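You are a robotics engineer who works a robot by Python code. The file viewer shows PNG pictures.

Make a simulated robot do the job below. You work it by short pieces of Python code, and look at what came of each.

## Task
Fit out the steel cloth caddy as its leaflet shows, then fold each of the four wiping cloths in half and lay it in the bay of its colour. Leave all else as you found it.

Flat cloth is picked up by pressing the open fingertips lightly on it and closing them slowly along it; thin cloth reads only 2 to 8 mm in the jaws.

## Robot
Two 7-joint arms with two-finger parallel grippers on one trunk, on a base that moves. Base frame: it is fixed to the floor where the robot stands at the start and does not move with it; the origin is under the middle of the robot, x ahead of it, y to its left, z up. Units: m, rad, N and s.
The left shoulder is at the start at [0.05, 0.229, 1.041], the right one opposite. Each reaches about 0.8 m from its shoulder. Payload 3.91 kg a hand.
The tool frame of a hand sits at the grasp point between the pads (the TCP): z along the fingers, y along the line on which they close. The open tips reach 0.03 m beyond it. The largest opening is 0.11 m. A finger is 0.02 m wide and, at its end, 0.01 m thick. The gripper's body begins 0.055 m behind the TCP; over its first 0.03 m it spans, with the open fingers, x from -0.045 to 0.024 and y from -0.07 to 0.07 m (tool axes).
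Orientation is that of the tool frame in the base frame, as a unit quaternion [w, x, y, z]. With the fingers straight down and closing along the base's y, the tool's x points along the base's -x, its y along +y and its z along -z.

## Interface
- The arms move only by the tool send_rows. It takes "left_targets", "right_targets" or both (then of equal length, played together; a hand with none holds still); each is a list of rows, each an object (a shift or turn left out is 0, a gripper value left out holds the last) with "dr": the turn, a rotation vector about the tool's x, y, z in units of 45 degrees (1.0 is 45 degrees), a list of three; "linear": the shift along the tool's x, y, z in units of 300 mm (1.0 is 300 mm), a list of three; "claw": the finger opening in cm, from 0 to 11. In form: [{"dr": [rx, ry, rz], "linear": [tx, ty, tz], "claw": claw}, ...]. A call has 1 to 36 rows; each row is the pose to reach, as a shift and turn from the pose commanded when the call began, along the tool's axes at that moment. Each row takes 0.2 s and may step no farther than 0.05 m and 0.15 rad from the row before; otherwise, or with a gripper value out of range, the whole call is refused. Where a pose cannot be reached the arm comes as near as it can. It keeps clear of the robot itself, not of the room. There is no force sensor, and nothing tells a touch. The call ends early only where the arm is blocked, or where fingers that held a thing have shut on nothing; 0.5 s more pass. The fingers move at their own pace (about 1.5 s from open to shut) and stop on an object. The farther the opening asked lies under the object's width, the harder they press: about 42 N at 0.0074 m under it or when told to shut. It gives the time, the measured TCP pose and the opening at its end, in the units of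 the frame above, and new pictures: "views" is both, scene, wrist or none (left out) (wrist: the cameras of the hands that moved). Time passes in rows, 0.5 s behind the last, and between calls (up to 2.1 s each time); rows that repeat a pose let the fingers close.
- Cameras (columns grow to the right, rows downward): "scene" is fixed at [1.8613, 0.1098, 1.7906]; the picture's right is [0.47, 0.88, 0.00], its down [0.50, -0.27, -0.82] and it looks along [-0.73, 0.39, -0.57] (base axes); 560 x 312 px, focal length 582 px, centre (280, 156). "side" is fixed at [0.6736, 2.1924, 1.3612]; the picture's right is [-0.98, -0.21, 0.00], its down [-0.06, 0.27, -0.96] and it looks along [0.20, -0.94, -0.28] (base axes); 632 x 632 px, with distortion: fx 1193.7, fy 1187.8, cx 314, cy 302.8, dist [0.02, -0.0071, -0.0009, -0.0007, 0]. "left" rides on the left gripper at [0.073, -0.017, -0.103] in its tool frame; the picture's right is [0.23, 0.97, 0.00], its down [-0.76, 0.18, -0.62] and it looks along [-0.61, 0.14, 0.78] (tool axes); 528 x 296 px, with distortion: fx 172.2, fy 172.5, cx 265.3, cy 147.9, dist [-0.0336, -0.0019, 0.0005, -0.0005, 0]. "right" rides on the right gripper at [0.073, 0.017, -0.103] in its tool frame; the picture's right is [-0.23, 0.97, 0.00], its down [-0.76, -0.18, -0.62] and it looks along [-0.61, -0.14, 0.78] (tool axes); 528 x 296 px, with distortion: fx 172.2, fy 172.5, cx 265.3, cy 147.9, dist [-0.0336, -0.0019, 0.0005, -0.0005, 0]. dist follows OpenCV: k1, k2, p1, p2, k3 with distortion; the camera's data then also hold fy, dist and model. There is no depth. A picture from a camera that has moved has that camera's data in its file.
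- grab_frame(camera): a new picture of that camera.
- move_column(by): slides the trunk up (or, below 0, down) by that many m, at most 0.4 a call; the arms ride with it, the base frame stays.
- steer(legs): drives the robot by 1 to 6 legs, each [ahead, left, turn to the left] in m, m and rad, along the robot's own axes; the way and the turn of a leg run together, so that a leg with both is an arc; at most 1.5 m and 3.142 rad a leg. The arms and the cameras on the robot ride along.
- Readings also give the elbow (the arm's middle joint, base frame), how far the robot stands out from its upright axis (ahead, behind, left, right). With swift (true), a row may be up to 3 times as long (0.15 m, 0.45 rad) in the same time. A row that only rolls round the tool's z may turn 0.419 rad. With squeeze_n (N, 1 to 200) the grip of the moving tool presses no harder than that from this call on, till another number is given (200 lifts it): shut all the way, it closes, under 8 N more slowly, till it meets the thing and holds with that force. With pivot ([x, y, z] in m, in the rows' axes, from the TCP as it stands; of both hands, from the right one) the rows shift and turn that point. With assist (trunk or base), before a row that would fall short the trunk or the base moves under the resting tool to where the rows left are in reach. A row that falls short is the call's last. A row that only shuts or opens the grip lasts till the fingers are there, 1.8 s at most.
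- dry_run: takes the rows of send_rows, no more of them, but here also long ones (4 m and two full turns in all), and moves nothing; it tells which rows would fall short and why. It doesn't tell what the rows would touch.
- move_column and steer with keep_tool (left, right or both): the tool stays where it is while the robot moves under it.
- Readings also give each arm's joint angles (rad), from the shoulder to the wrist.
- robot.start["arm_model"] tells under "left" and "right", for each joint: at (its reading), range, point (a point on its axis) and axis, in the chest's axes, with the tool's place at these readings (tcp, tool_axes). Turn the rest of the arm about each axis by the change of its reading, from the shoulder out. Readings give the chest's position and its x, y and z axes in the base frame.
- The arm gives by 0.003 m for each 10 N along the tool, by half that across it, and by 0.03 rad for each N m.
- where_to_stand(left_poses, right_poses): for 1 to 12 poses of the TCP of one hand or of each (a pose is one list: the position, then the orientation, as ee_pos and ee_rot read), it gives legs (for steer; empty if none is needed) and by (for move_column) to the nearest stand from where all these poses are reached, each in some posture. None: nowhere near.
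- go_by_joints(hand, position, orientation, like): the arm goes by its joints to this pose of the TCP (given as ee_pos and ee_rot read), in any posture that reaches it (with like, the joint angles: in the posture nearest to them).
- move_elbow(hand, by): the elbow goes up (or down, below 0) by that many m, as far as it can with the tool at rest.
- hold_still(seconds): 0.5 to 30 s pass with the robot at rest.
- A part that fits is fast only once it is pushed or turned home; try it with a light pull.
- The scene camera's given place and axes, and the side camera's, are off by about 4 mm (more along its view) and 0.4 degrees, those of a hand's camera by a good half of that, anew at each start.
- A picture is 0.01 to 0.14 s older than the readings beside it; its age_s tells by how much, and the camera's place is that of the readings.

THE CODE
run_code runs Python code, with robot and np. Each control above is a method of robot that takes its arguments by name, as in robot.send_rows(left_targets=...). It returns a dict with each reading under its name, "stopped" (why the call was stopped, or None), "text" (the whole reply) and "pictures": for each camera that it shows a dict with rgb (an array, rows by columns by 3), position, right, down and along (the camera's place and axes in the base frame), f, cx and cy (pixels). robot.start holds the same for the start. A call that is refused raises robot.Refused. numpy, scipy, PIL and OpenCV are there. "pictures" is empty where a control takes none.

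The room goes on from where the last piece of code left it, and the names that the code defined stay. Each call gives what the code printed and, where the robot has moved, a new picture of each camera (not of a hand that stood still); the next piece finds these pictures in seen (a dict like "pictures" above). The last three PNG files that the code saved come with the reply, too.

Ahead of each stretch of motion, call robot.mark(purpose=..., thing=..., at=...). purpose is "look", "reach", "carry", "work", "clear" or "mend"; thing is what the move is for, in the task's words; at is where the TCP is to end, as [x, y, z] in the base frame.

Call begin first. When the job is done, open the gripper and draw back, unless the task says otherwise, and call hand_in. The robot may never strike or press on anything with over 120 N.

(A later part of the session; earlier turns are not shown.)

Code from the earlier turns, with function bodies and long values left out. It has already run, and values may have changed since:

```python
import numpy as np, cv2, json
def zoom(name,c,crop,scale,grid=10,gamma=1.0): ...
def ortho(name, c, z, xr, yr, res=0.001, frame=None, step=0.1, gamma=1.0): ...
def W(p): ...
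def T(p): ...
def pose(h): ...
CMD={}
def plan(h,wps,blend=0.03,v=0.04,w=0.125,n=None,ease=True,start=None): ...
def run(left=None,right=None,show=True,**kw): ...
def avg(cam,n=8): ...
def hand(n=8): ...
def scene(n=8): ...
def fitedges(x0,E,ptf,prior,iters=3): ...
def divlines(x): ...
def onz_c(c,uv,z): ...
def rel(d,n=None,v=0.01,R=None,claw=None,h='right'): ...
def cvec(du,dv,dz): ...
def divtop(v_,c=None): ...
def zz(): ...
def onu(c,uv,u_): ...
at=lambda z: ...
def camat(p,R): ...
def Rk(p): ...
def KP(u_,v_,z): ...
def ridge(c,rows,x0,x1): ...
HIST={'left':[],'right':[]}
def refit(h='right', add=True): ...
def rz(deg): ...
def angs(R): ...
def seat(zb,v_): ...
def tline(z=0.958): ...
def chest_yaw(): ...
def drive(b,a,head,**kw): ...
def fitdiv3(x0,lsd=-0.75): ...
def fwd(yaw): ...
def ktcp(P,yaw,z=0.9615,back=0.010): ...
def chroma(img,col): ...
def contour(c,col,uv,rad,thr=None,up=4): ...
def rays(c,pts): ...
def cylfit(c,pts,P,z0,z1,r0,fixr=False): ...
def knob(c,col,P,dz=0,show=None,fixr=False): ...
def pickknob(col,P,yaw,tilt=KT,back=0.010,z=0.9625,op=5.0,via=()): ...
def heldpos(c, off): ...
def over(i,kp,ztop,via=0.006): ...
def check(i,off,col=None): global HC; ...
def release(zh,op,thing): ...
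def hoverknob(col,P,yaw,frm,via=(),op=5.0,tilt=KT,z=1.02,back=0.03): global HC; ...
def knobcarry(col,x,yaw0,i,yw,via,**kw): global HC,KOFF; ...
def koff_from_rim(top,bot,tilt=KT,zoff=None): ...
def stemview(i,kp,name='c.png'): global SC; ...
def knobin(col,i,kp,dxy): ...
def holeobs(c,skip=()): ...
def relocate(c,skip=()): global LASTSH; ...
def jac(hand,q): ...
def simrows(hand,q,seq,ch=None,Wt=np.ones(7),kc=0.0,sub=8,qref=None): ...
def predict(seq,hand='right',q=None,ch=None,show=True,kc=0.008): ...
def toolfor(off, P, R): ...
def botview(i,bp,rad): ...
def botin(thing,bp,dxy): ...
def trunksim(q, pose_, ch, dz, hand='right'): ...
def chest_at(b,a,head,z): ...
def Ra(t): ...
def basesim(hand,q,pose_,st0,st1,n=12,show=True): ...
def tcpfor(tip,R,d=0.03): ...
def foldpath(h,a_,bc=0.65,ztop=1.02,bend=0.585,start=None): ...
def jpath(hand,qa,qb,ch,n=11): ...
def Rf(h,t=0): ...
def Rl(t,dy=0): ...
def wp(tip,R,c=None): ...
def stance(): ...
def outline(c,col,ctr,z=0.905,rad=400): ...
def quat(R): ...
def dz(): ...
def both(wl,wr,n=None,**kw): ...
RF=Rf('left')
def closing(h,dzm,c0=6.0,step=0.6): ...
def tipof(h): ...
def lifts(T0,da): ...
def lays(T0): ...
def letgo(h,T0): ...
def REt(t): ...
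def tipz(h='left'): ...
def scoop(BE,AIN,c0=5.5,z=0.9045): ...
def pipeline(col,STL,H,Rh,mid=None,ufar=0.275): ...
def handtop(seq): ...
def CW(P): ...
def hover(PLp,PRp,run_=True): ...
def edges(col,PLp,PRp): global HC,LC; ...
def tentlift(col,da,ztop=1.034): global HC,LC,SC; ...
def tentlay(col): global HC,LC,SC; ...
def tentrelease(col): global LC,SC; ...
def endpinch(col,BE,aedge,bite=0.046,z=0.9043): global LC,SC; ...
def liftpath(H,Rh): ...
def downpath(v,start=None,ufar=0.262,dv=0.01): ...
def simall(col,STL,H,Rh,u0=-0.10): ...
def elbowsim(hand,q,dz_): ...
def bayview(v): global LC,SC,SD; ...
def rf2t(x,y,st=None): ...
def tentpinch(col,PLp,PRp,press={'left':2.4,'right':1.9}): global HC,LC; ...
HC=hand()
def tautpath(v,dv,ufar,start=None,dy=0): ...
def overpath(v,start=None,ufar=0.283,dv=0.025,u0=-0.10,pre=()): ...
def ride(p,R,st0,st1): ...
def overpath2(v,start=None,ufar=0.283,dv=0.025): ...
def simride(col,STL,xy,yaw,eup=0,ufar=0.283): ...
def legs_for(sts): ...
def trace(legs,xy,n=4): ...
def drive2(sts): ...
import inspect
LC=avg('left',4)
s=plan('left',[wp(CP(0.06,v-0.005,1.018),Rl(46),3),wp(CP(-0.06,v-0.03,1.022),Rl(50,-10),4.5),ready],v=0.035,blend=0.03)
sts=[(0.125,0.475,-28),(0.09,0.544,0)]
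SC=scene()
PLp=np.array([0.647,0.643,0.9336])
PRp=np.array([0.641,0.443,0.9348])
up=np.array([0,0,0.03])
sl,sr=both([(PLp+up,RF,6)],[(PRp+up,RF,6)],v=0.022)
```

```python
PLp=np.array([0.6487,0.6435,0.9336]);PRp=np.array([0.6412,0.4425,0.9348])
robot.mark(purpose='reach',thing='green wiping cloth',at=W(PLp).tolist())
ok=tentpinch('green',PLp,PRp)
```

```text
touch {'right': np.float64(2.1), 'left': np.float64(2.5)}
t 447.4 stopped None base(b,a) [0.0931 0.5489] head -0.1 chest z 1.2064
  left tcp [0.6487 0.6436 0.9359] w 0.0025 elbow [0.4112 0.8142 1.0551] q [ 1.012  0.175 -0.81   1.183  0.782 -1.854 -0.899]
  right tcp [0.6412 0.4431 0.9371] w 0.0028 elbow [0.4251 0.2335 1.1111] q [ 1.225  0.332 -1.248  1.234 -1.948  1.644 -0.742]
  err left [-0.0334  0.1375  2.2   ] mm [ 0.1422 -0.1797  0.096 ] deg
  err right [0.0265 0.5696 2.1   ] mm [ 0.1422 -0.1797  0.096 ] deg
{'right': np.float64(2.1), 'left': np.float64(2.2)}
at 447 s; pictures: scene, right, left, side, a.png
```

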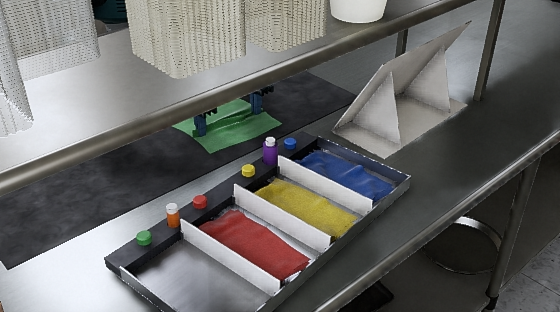

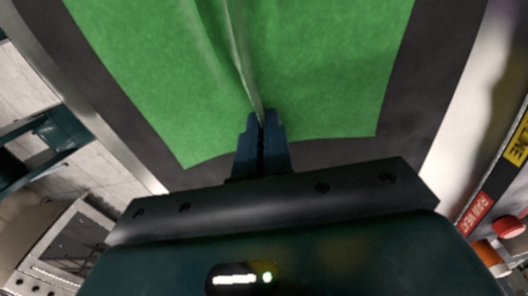

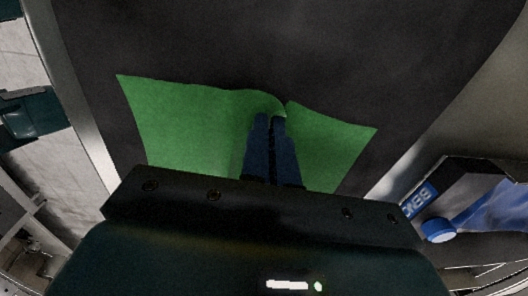

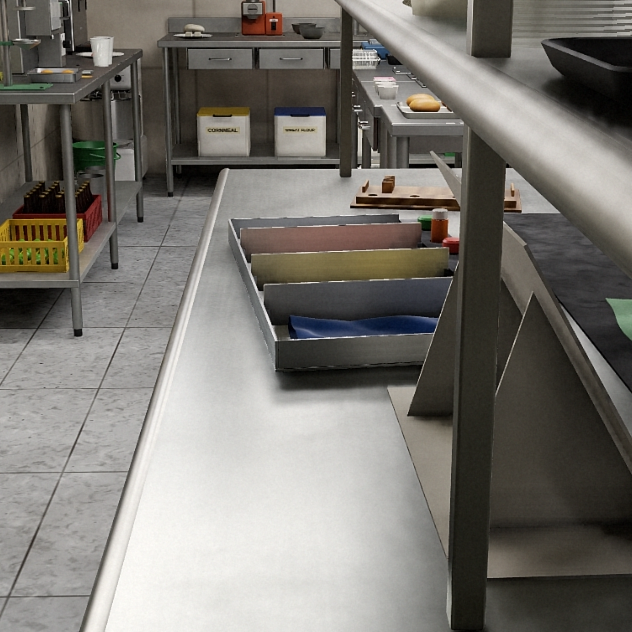

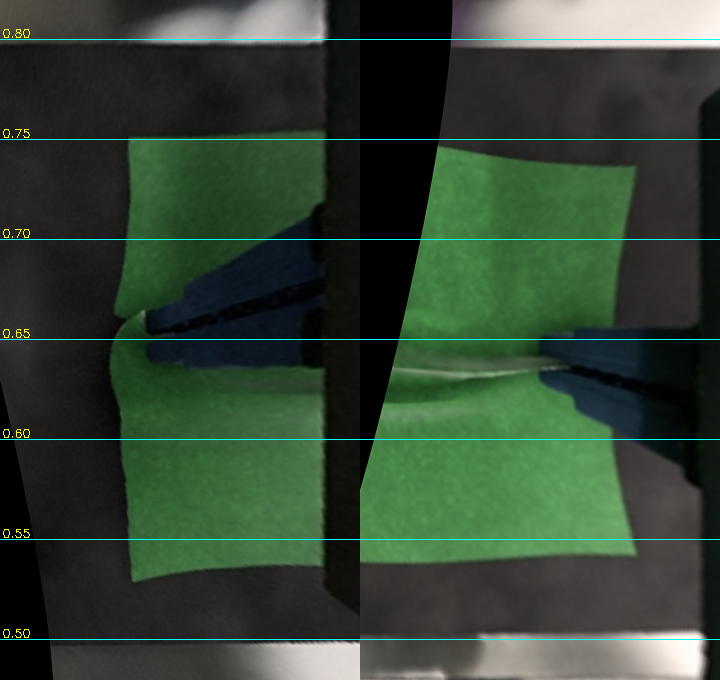

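```python
tentlift('green',0.0,1.036)
```

```text
pred q [ 1.02  0.34 -0.85  1.73  0.47 -1.68 -0.71] elbow z 1.054..1.062 end [0.402 0.865 1.062] lip clear el 0.293 wr 0.079 wr z max 1.205 err 0.0000 limit margin [1.95 0.57 1.72 0.78 2.08 0.15 2.1 ]
pred q [ 1.35  0.53 -1.3   1.77 -2.37  1.48 -0.41] elbow z 1.112..1.152 end [0.412 0.175 1.152] lip clear el 0.243 wr 0.084 wr z max 1.205 err 0.0000 limit margin [1.61 0.73 1.26 0.75 0.49 0.36 2.26]
t 450.3 stopped None base(b,a) [0.0931 0.5489] head -0.1 chest z 1.2064
  left tcp [0.669  0.6435 1.0595] w 0.0025 elbow [0.4024 0.8636 1.061 ] q [ 1.016  0.34  -0.846  1.737  0.456 -1.693 -0.714]
  right tcp [0.6628 0.4423 1.0589] w 0.0028 elbow [0.4116 0.1769 1.1451] q [ 1.325  0.525 -1.265  1.765 -2.384  1.497 -0.435]
  err left [-0.4456 -0.0382  0.5187] mm [ 0.2542 -0.1771  0.197 ] deg
  err right [ 0.9077 -0.2201 -0.0813] mm [-0.0911  0.1489  0.0513] deg
at 451 s; pictures: scene, right, left, side, a.png
```

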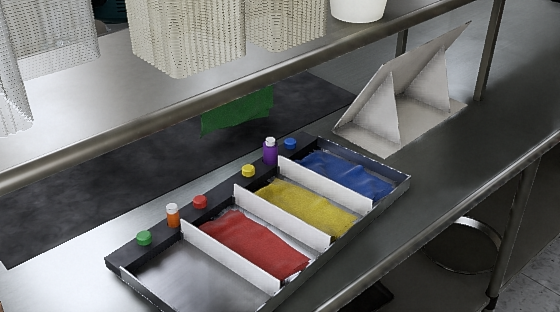

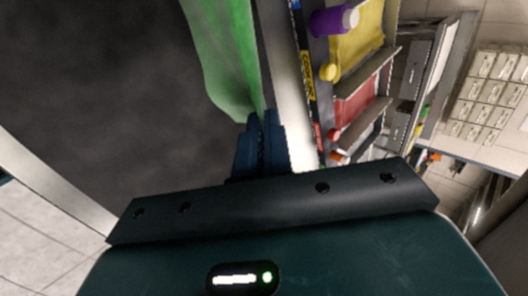

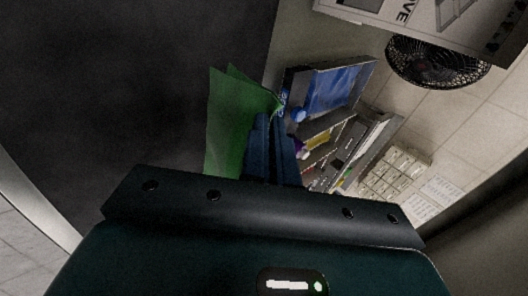

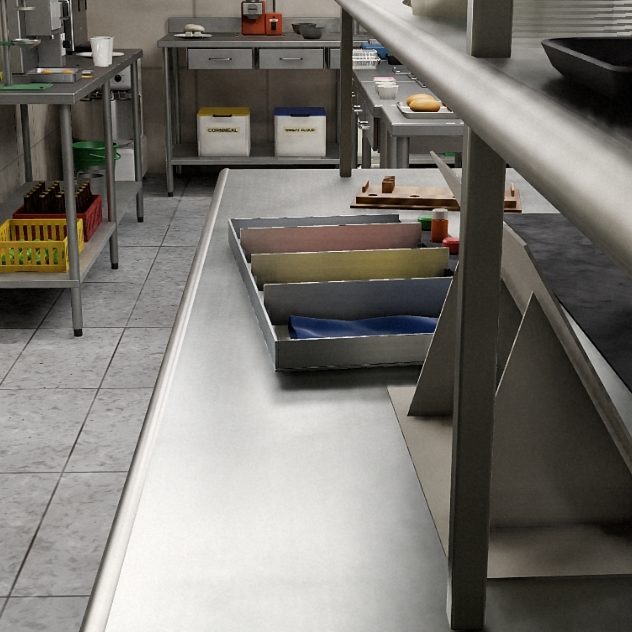

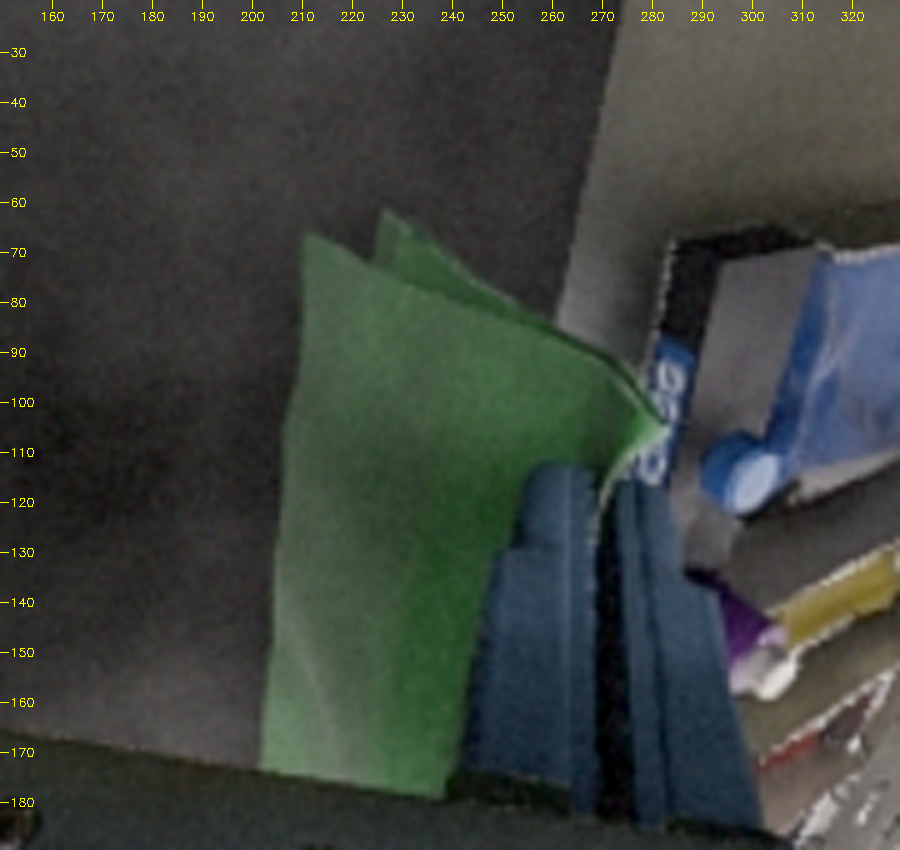

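```python
tentlay('green')
```

```text
pred q [ 0.63  0.52 -1.05  2.13  0.11 -1.6  -0.45] elbow z 0.988..1.056 end [0.315 0.914 0.988] lip clear el 0.304 wr 0.112 wr z max 1.197 err 0.0001 limit margin [1.59 0.75 1.52 0.38 2.41 0.33 2.3 ]
pred q [ 1.04  0.65 -1.5   2.16 -2.84  1.53 -0.08] elbow z 1.077..1.141 end [0.365 0.145 1.077] lip clear el 0.250 wr 0.118 wr z max 1.197 err 0.0001 limit margin [1.66 0.94 1.07 0.35 0.02 0.48 2.59]
{'left': 12, 'right': 12} every row is in reach
t 455.2 stopped None base(b,a) [0.0931 0.5489] head -0.1 chest z 1.2064
  left tcp [0.549  0.6437 0.9395] w 0.0025 elbow [0.3133 0.9126 0.9859] q [ 0.621  0.517 -1.042  2.133  0.098 -1.606 -0.457]
  right tcp [0.5423 0.4431 0.9404] w 0.0028 elbow [0.3643 0.1453 1.0738] q [ 1.026  0.648 -1.478  2.161 -2.84   1.532 -0.087]
  err left [-0.4867  0.1665 -0.7132] mm [ 0.4431 -0.26   -0.0094] deg
  err right [0.3004 0.6323 0.1868] mm [0.1433 0.2896 0.0203] deg
at 455 s; pictures: scene, right, left, side, a.png
```

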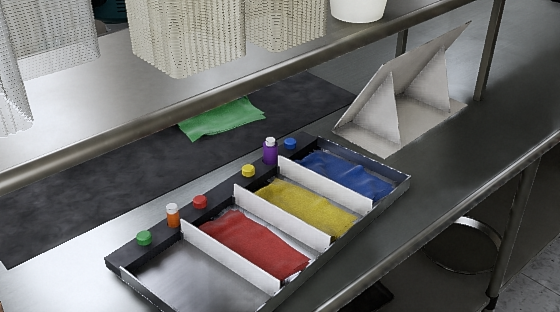

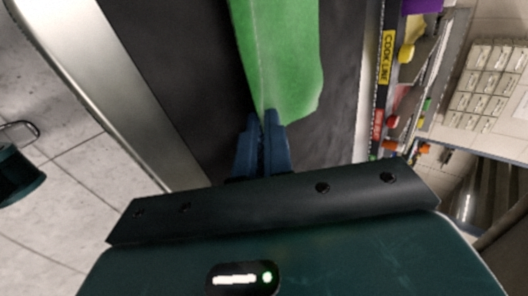

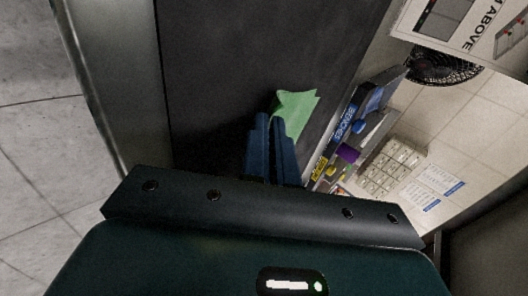

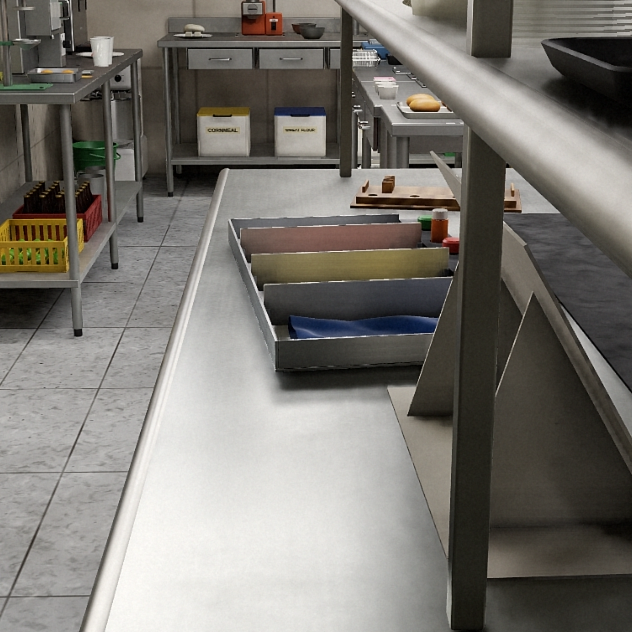

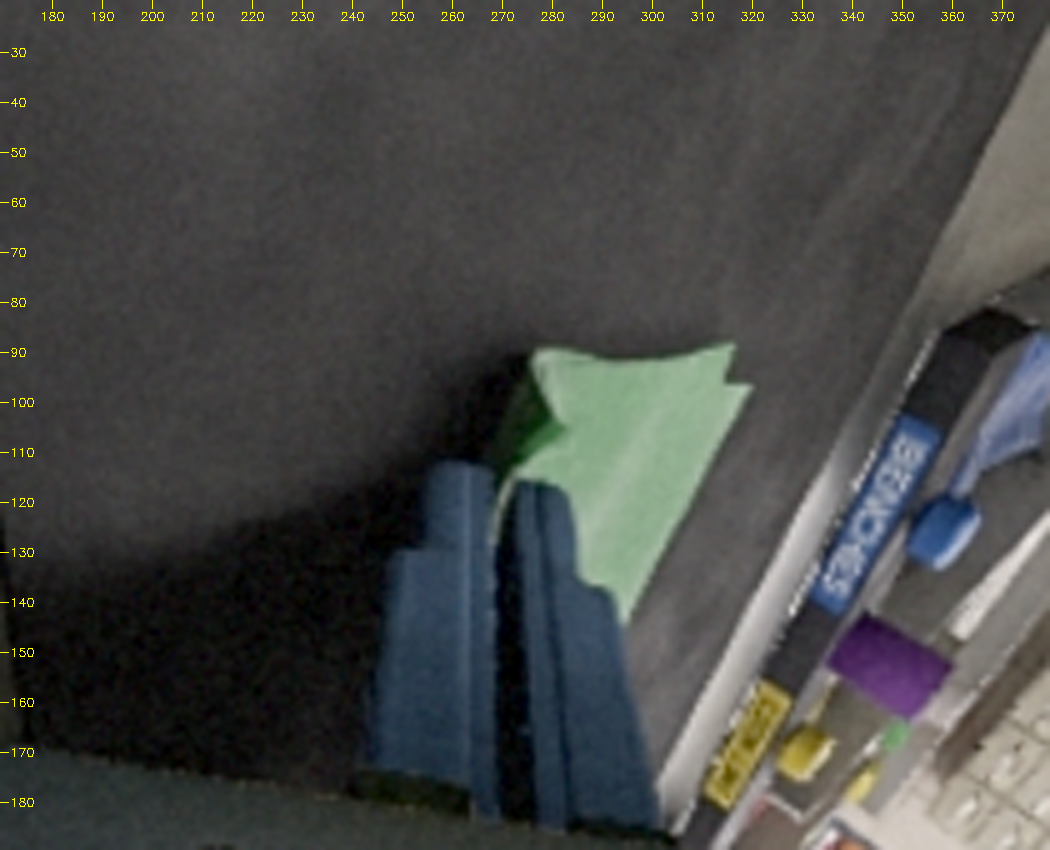

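```python
tentrelease('green')
```

```text
pred q [ 1.16  0.37 -1.06  1.47  1.16 -1.83 -2.2 ] elbow z 0.988..1.099 end [0.418 0.872 1.099] lip clear el 0.264 wr 0.075 wr z max 1.178 err 0.0000 limit margin [1.58 0.78 1.5  0.26 1.7  0.18 0.8 ]
pred q [ 1.25  0.64 -1.19  1.85 -1.93  1.74 -0.47] elbow z 1.077..1.132 end [0.391 0.146 1.132] lip clear el 0.271 wr 0.119 wr z max 1.202 err 0.0000 limit margin [1.71 1.04 1.1  0.24 0.03 0.27 2.53]
t 459.1 stopped None base(b,a) [0.0931 0.5489] head -0.1 chest z 1.2068
  left tcp [0.6043 0.6428 0.9852] w 0.056 elbow [0.4182 0.8732 1.1021] q [ 1.173  0.382 -1.08   1.471  1.175 -1.817 -2.199]
  right tcp [0.565  0.4026 1.0149] w 0.0596 elbow [0.3902 0.1473 1.13  ] q [ 1.241  0.637 -1.171  1.848 -1.934  1.747 -0.475]
  err left [-0.7106  0.2777  0.2183] mm [ 0.1385 -0.1307 -0.0857] deg
  err right [0.1868 0.126  0.3558] mm [0.2328 0.0864 0.0117] deg
at 459 s; pictures: scene, right, left, side, a.png, b.png
```

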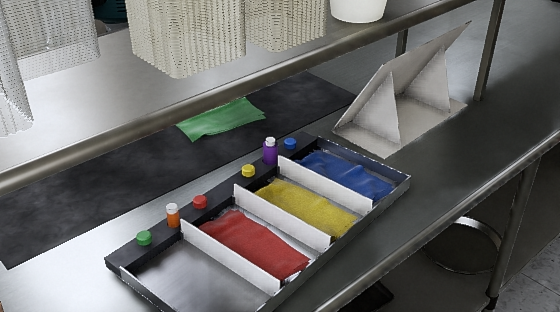

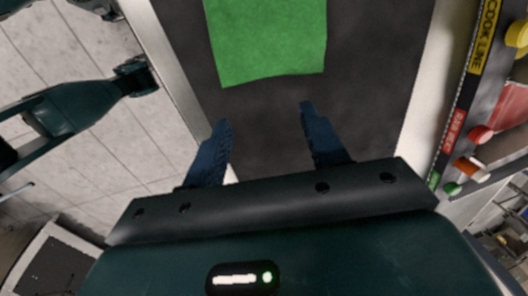

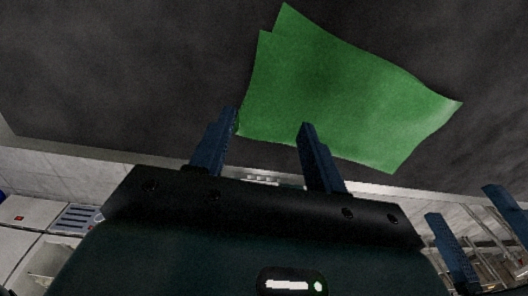

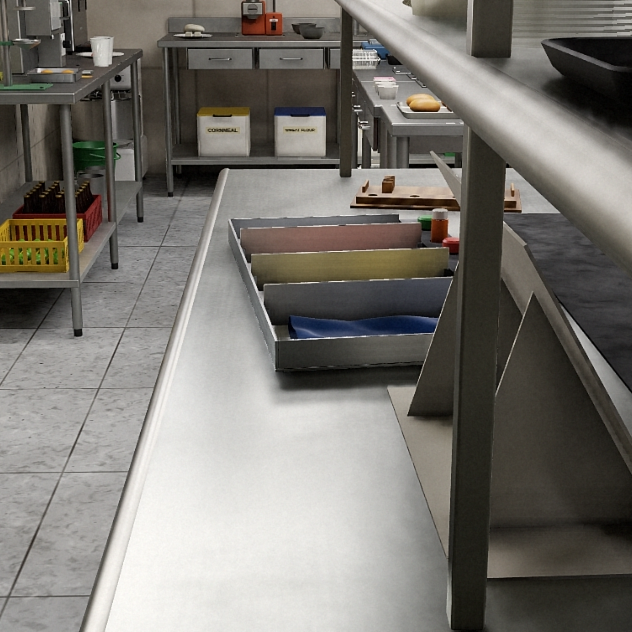

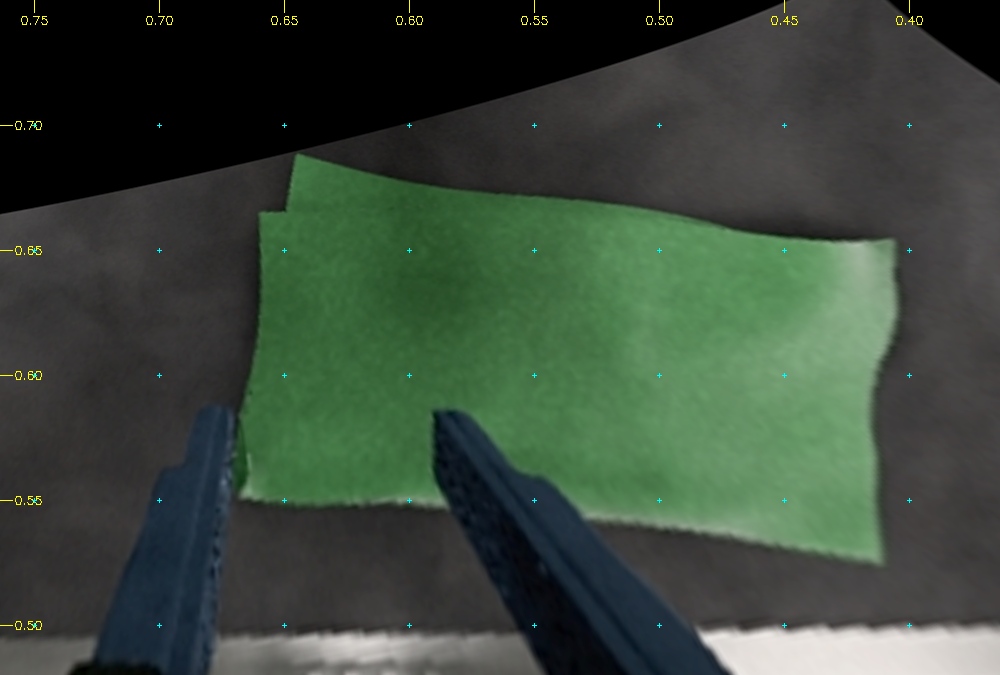

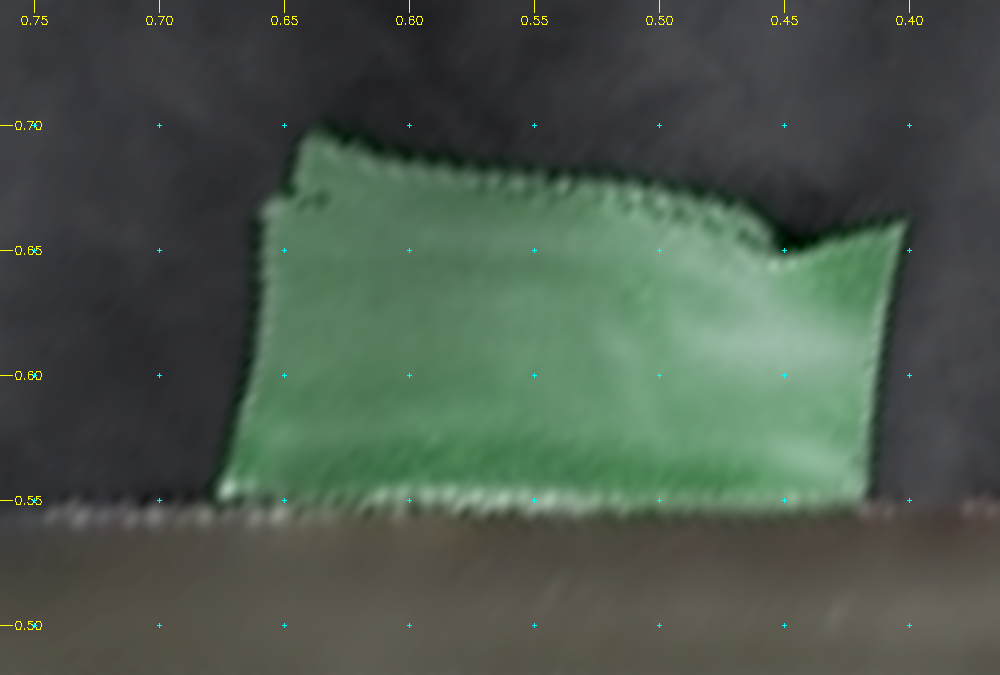

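```python
SC=scene();HC=hand(6);LC=avg('left',6)
SCa=avg('scene',6)
zoom('a.png',SCa,(165,90,275,150),10,gamma=0.7)
zoom('b.png',HC,(190,0,350,100),7,gamma=0.7)
zoom('c.png',LC,(350,50,480,190),7,gamma=0.6)
```

```text
at 459 s; pictures: a.png, b.png, c.png
```

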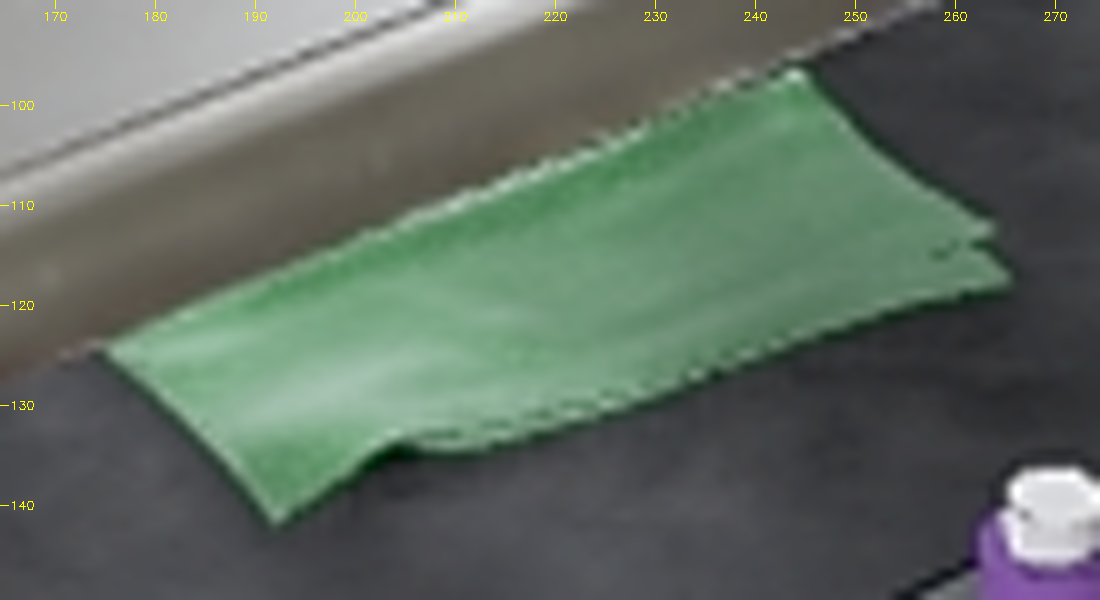

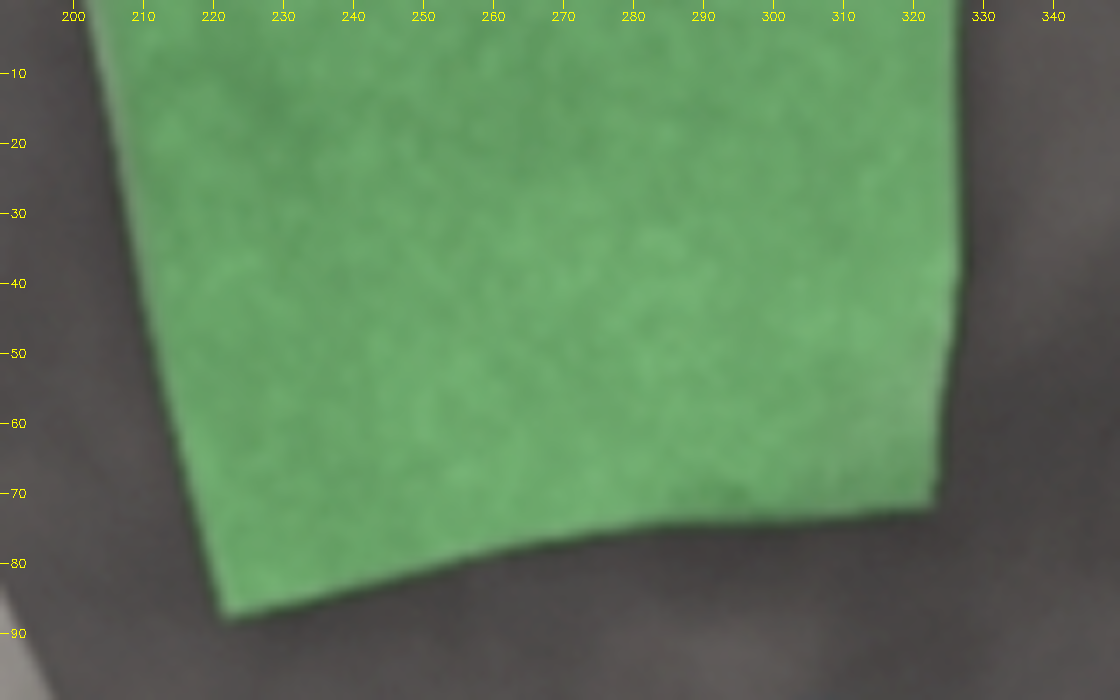

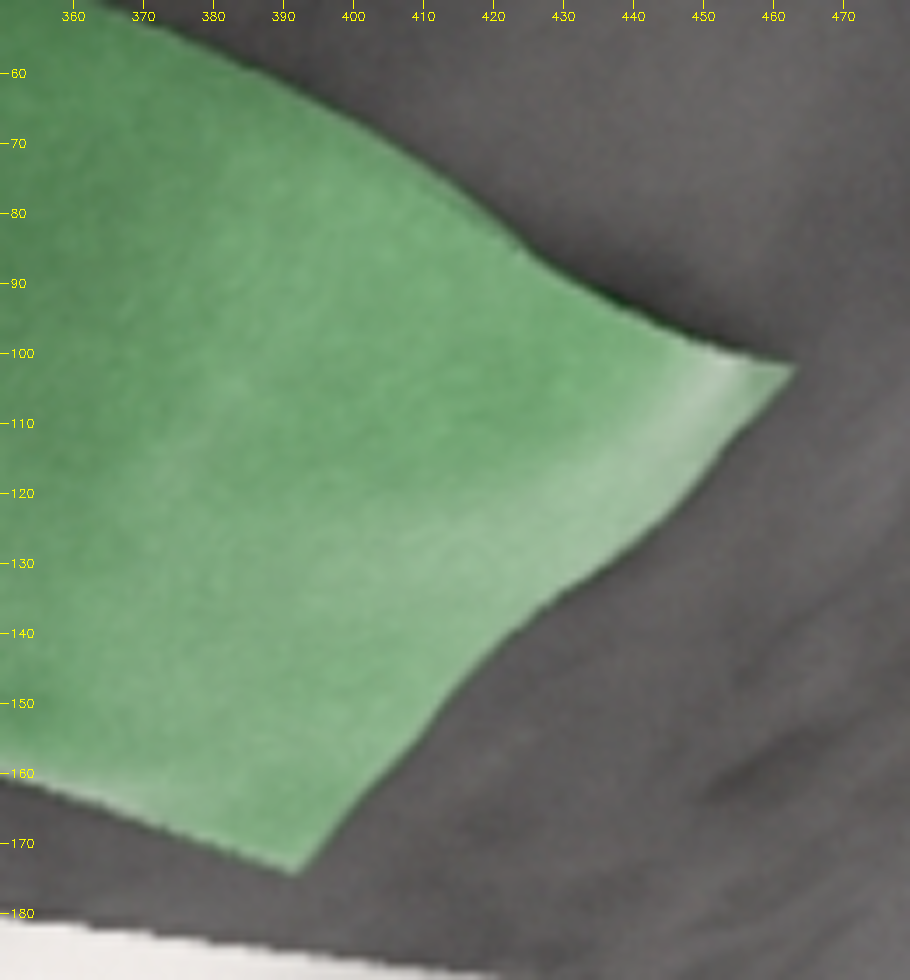

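```python
tip0=np.array([0.641,0.608,0.9068])
s=plan('left',[wp(tip0+[-0.004,0.003,0.016],REt(2),5.5),wp(tip0,REt(2),5.5)],v=0.016,blend=0.012);s=[(p,R,5.5) for p,R,c in s]
predict(s,'left')
robot.mark(purpose='work',thing='green wiping cloth',at=s[-1][0].tolist())
run(left=s,show=False);d=dz()['left'];print('touch',d,tipz())
if 0.5<d<4:
    P0=np.array([0.535,0.44,0]);z_=tip0[2]+(d-1.3)/1000
    wps=[]
    for th in(-1,-3.5,-6.6):
        t_=rz(th)@(tip0-P0)+P0;t_[2]=z_;wps.append(wp(t_,rz(th)@REt(2),5.5))
    s=plan('left',wps,v=0.005,blend=0.001)
    s+=plan('left',[wp(t_+[0,0,0.012],rz(th)@REt(2),5.5),wp((0.625,0.635,0.94),REt(2),5.4)],start=s[-1],v=0.016,blend=0.008)
    print(len(s));predict(s,'left')
    run(left=s)
    LC=avg('left');SC=scene()
    ortho('a.png',LC,0.908,(0.48,0.75),(0.36,0.76),0.0004,frame=W,step=0.05,gamma=0.8)
    ortho('b.png',SC,0.908,(0.48,0.75),(0.36,0.76),0.0004,frame=W,step=0.05,gamma=0.8)
```

```text
pred q [ 1.17  0.22 -1.13  1.18  1.1  -1.69 -2.3 ] elbow z 1.094..1.101 end [0.428 0.825 1.094] lip clear el 0.255 wr 0.075 wr z max 1.170 err 0.0000 limit margin [1.79 0.62 1.43 1.07 1.7  0.2  0.7 ]
touch 1.2 [0.6409 0.6085 0.908 ]
12
pred q [ 1.17  0.32 -1.08  1.34  1.13 -1.78 -2.27] elbow z 1.096..1.107 end [0.422 0.856 1.098] lip clear el 0.244 wr 0.075 wr z max 1.160 err 0.0000 limit margin [1.75 0.54 1.42 0.99 1.73 0.23 0.53]
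t 463.6 stopped None base(b,a) [0.0931 0.5489] head -0.1 chest z 1.2068
  left tcp [0.6247 0.6363 0.9702] w 0.056 elbow [0.4227 0.8579 1.101 ] q [ 1.176  0.33  -1.094  1.353  1.136 -1.772 -2.251]
  right tcp [0.5651 0.4025 1.015 ] w 0.0596 elbow [0.3902 0.1473 1.13  ] q [ 1.241  0.637 -1.171  1.848 -1.934  1.747 -0.475]
  err left [-0.2527  0.2975  0.2183] mm [ 0.3402 -0.3788  0.2602] deg
at 464 s; pictures: scene, left, side, a.png, b.png
```

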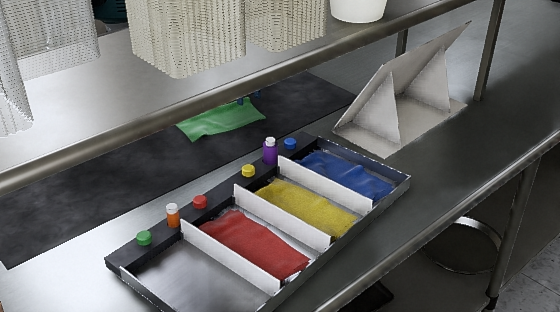

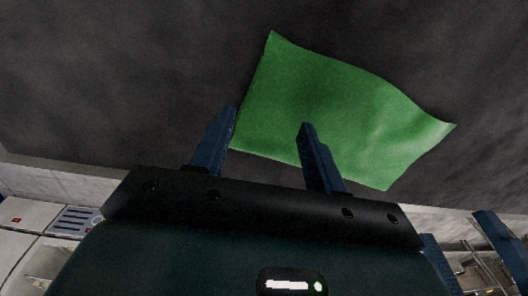

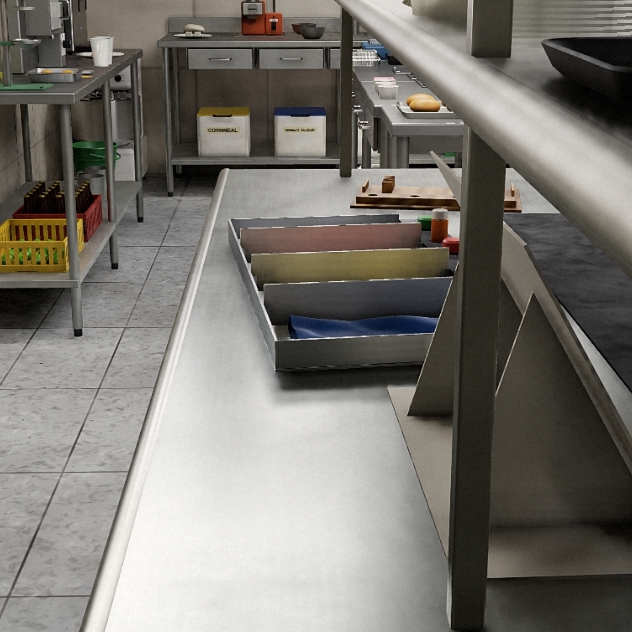

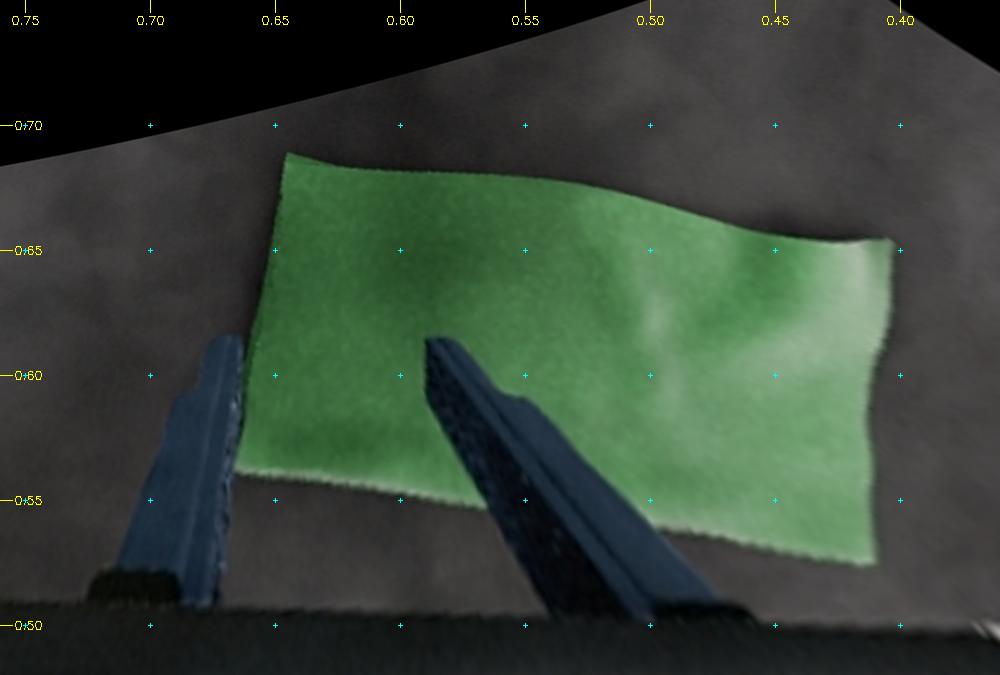

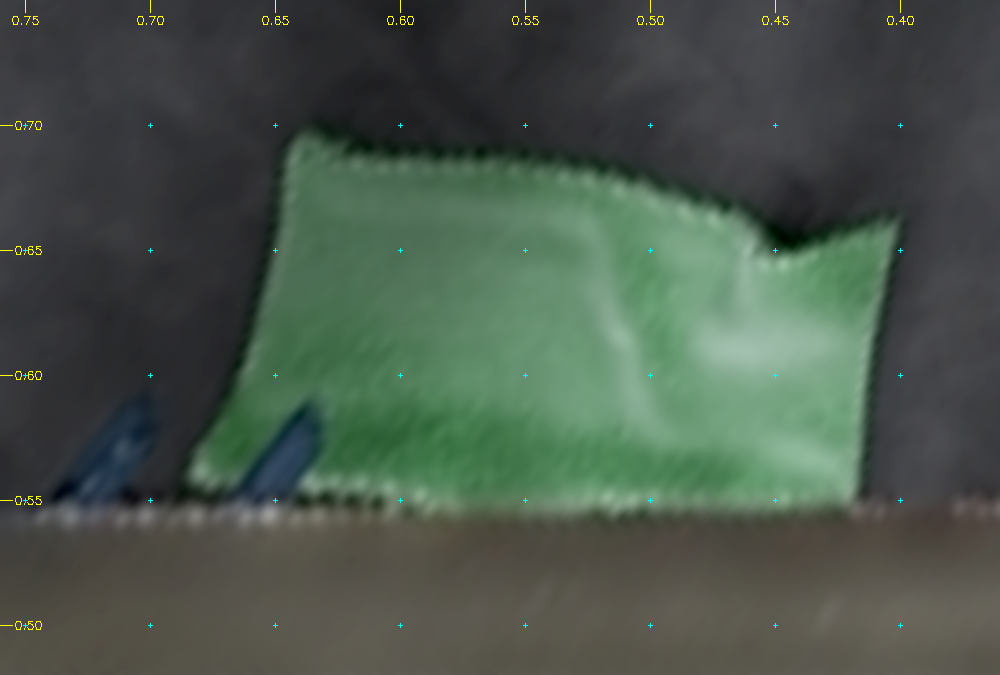

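```python
psi=-8;E_=rz(psi);PE=np.array([0.622,0.6568,0]);bite=0.046;z=0.9043
def yawed(p,R,c):  # base-frame row turned about the edge point
    pt=E_@(T(p)-PE)+PE;return (W(pt),E_@R,c)
c0=round((bite+0.007)*100,1);AIN=PE[1]-bite;tip=np.array([PE[0],AIN+c0/200,z]);tipy=E_@(tip-PE)+PE
s=plan('left',[wp(tipy+[0,0,0.016],E_@REt(2),c0),wp(tipy,E_@REt(2),c0)],v=0.016,blend=0.012);s=[(p,R,c0) for p,R,c in s]
sc=[yawed(*x) for x in scoop(PE[0],AIN,c0,z=z)]
print(np.abs(sc[0][0]-s[-1][0]).max(), np.abs(sc[0][1]-s[-1][1]).max())
predict(s+sc,'left')
robot.mark(purpose='reach',thing='green wiping cloth',at=s[-1][0].tolist())
run(left=s,show=False);d=dz()['left'];print('touch',d,tipz())
if 0.6<d<4.5:
    sc=[yawed(*x) for x in scoop(PE[0],AIN,c0,z=z+(d-1.7)/1000)]
    robot.mark(purpose='work',thing='green wiping cloth',at=sc[-1][0].tolist())
    run(left=sc);print(dz(),tipz())
    LC=avg('left',4);SC=scene()
    zoom('a.png',LC,(180,20,400,190),5,grid=10,gamma=0.7)
```

```text
0.0 2.220446049250313e-16
pred q [ 1.11  0.31 -1.11  1.34  1.13 -1.69 -2.39] elbow z 1.081..1.098 end [0.417 0.851 1.081] lip clear el 0.261 wr 0.081 wr z max 1.154 err 0.0000 limit margin [1.8  0.71 1.44 1.15 1.72 0.25 0.6 ]
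touch 1.3 [0.6193 0.6387 0.9056]
t 466.4 stopped None base(b,a) [0.0931 0.5489] head -0.1 chest z 1.2068
  left tcp [0.6168 0.6175 0.9359] w 0.0034 elbow [0.4173 0.852  1.084 ] q [ 1.119  0.309 -1.119  1.339  1.131 -1.686 -2.381]
  right tcp [0.5649 0.403  1.0152] w 0.0596 elbow [0.3902 0.1473 1.13  ] q [ 1.241  0.637 -1.171  1.848 -1.934  1.747 -0.475]
  err left [0.5512 1.651  1.3142] mm [ 0.4743 -0.311   0.2178] deg
{'right': np.float64(0.4), 'left': np.float64(1.3)} [0.6166 0.6151 0.906 ]
at 466 s; pictures: scene, left, side, a.png
```

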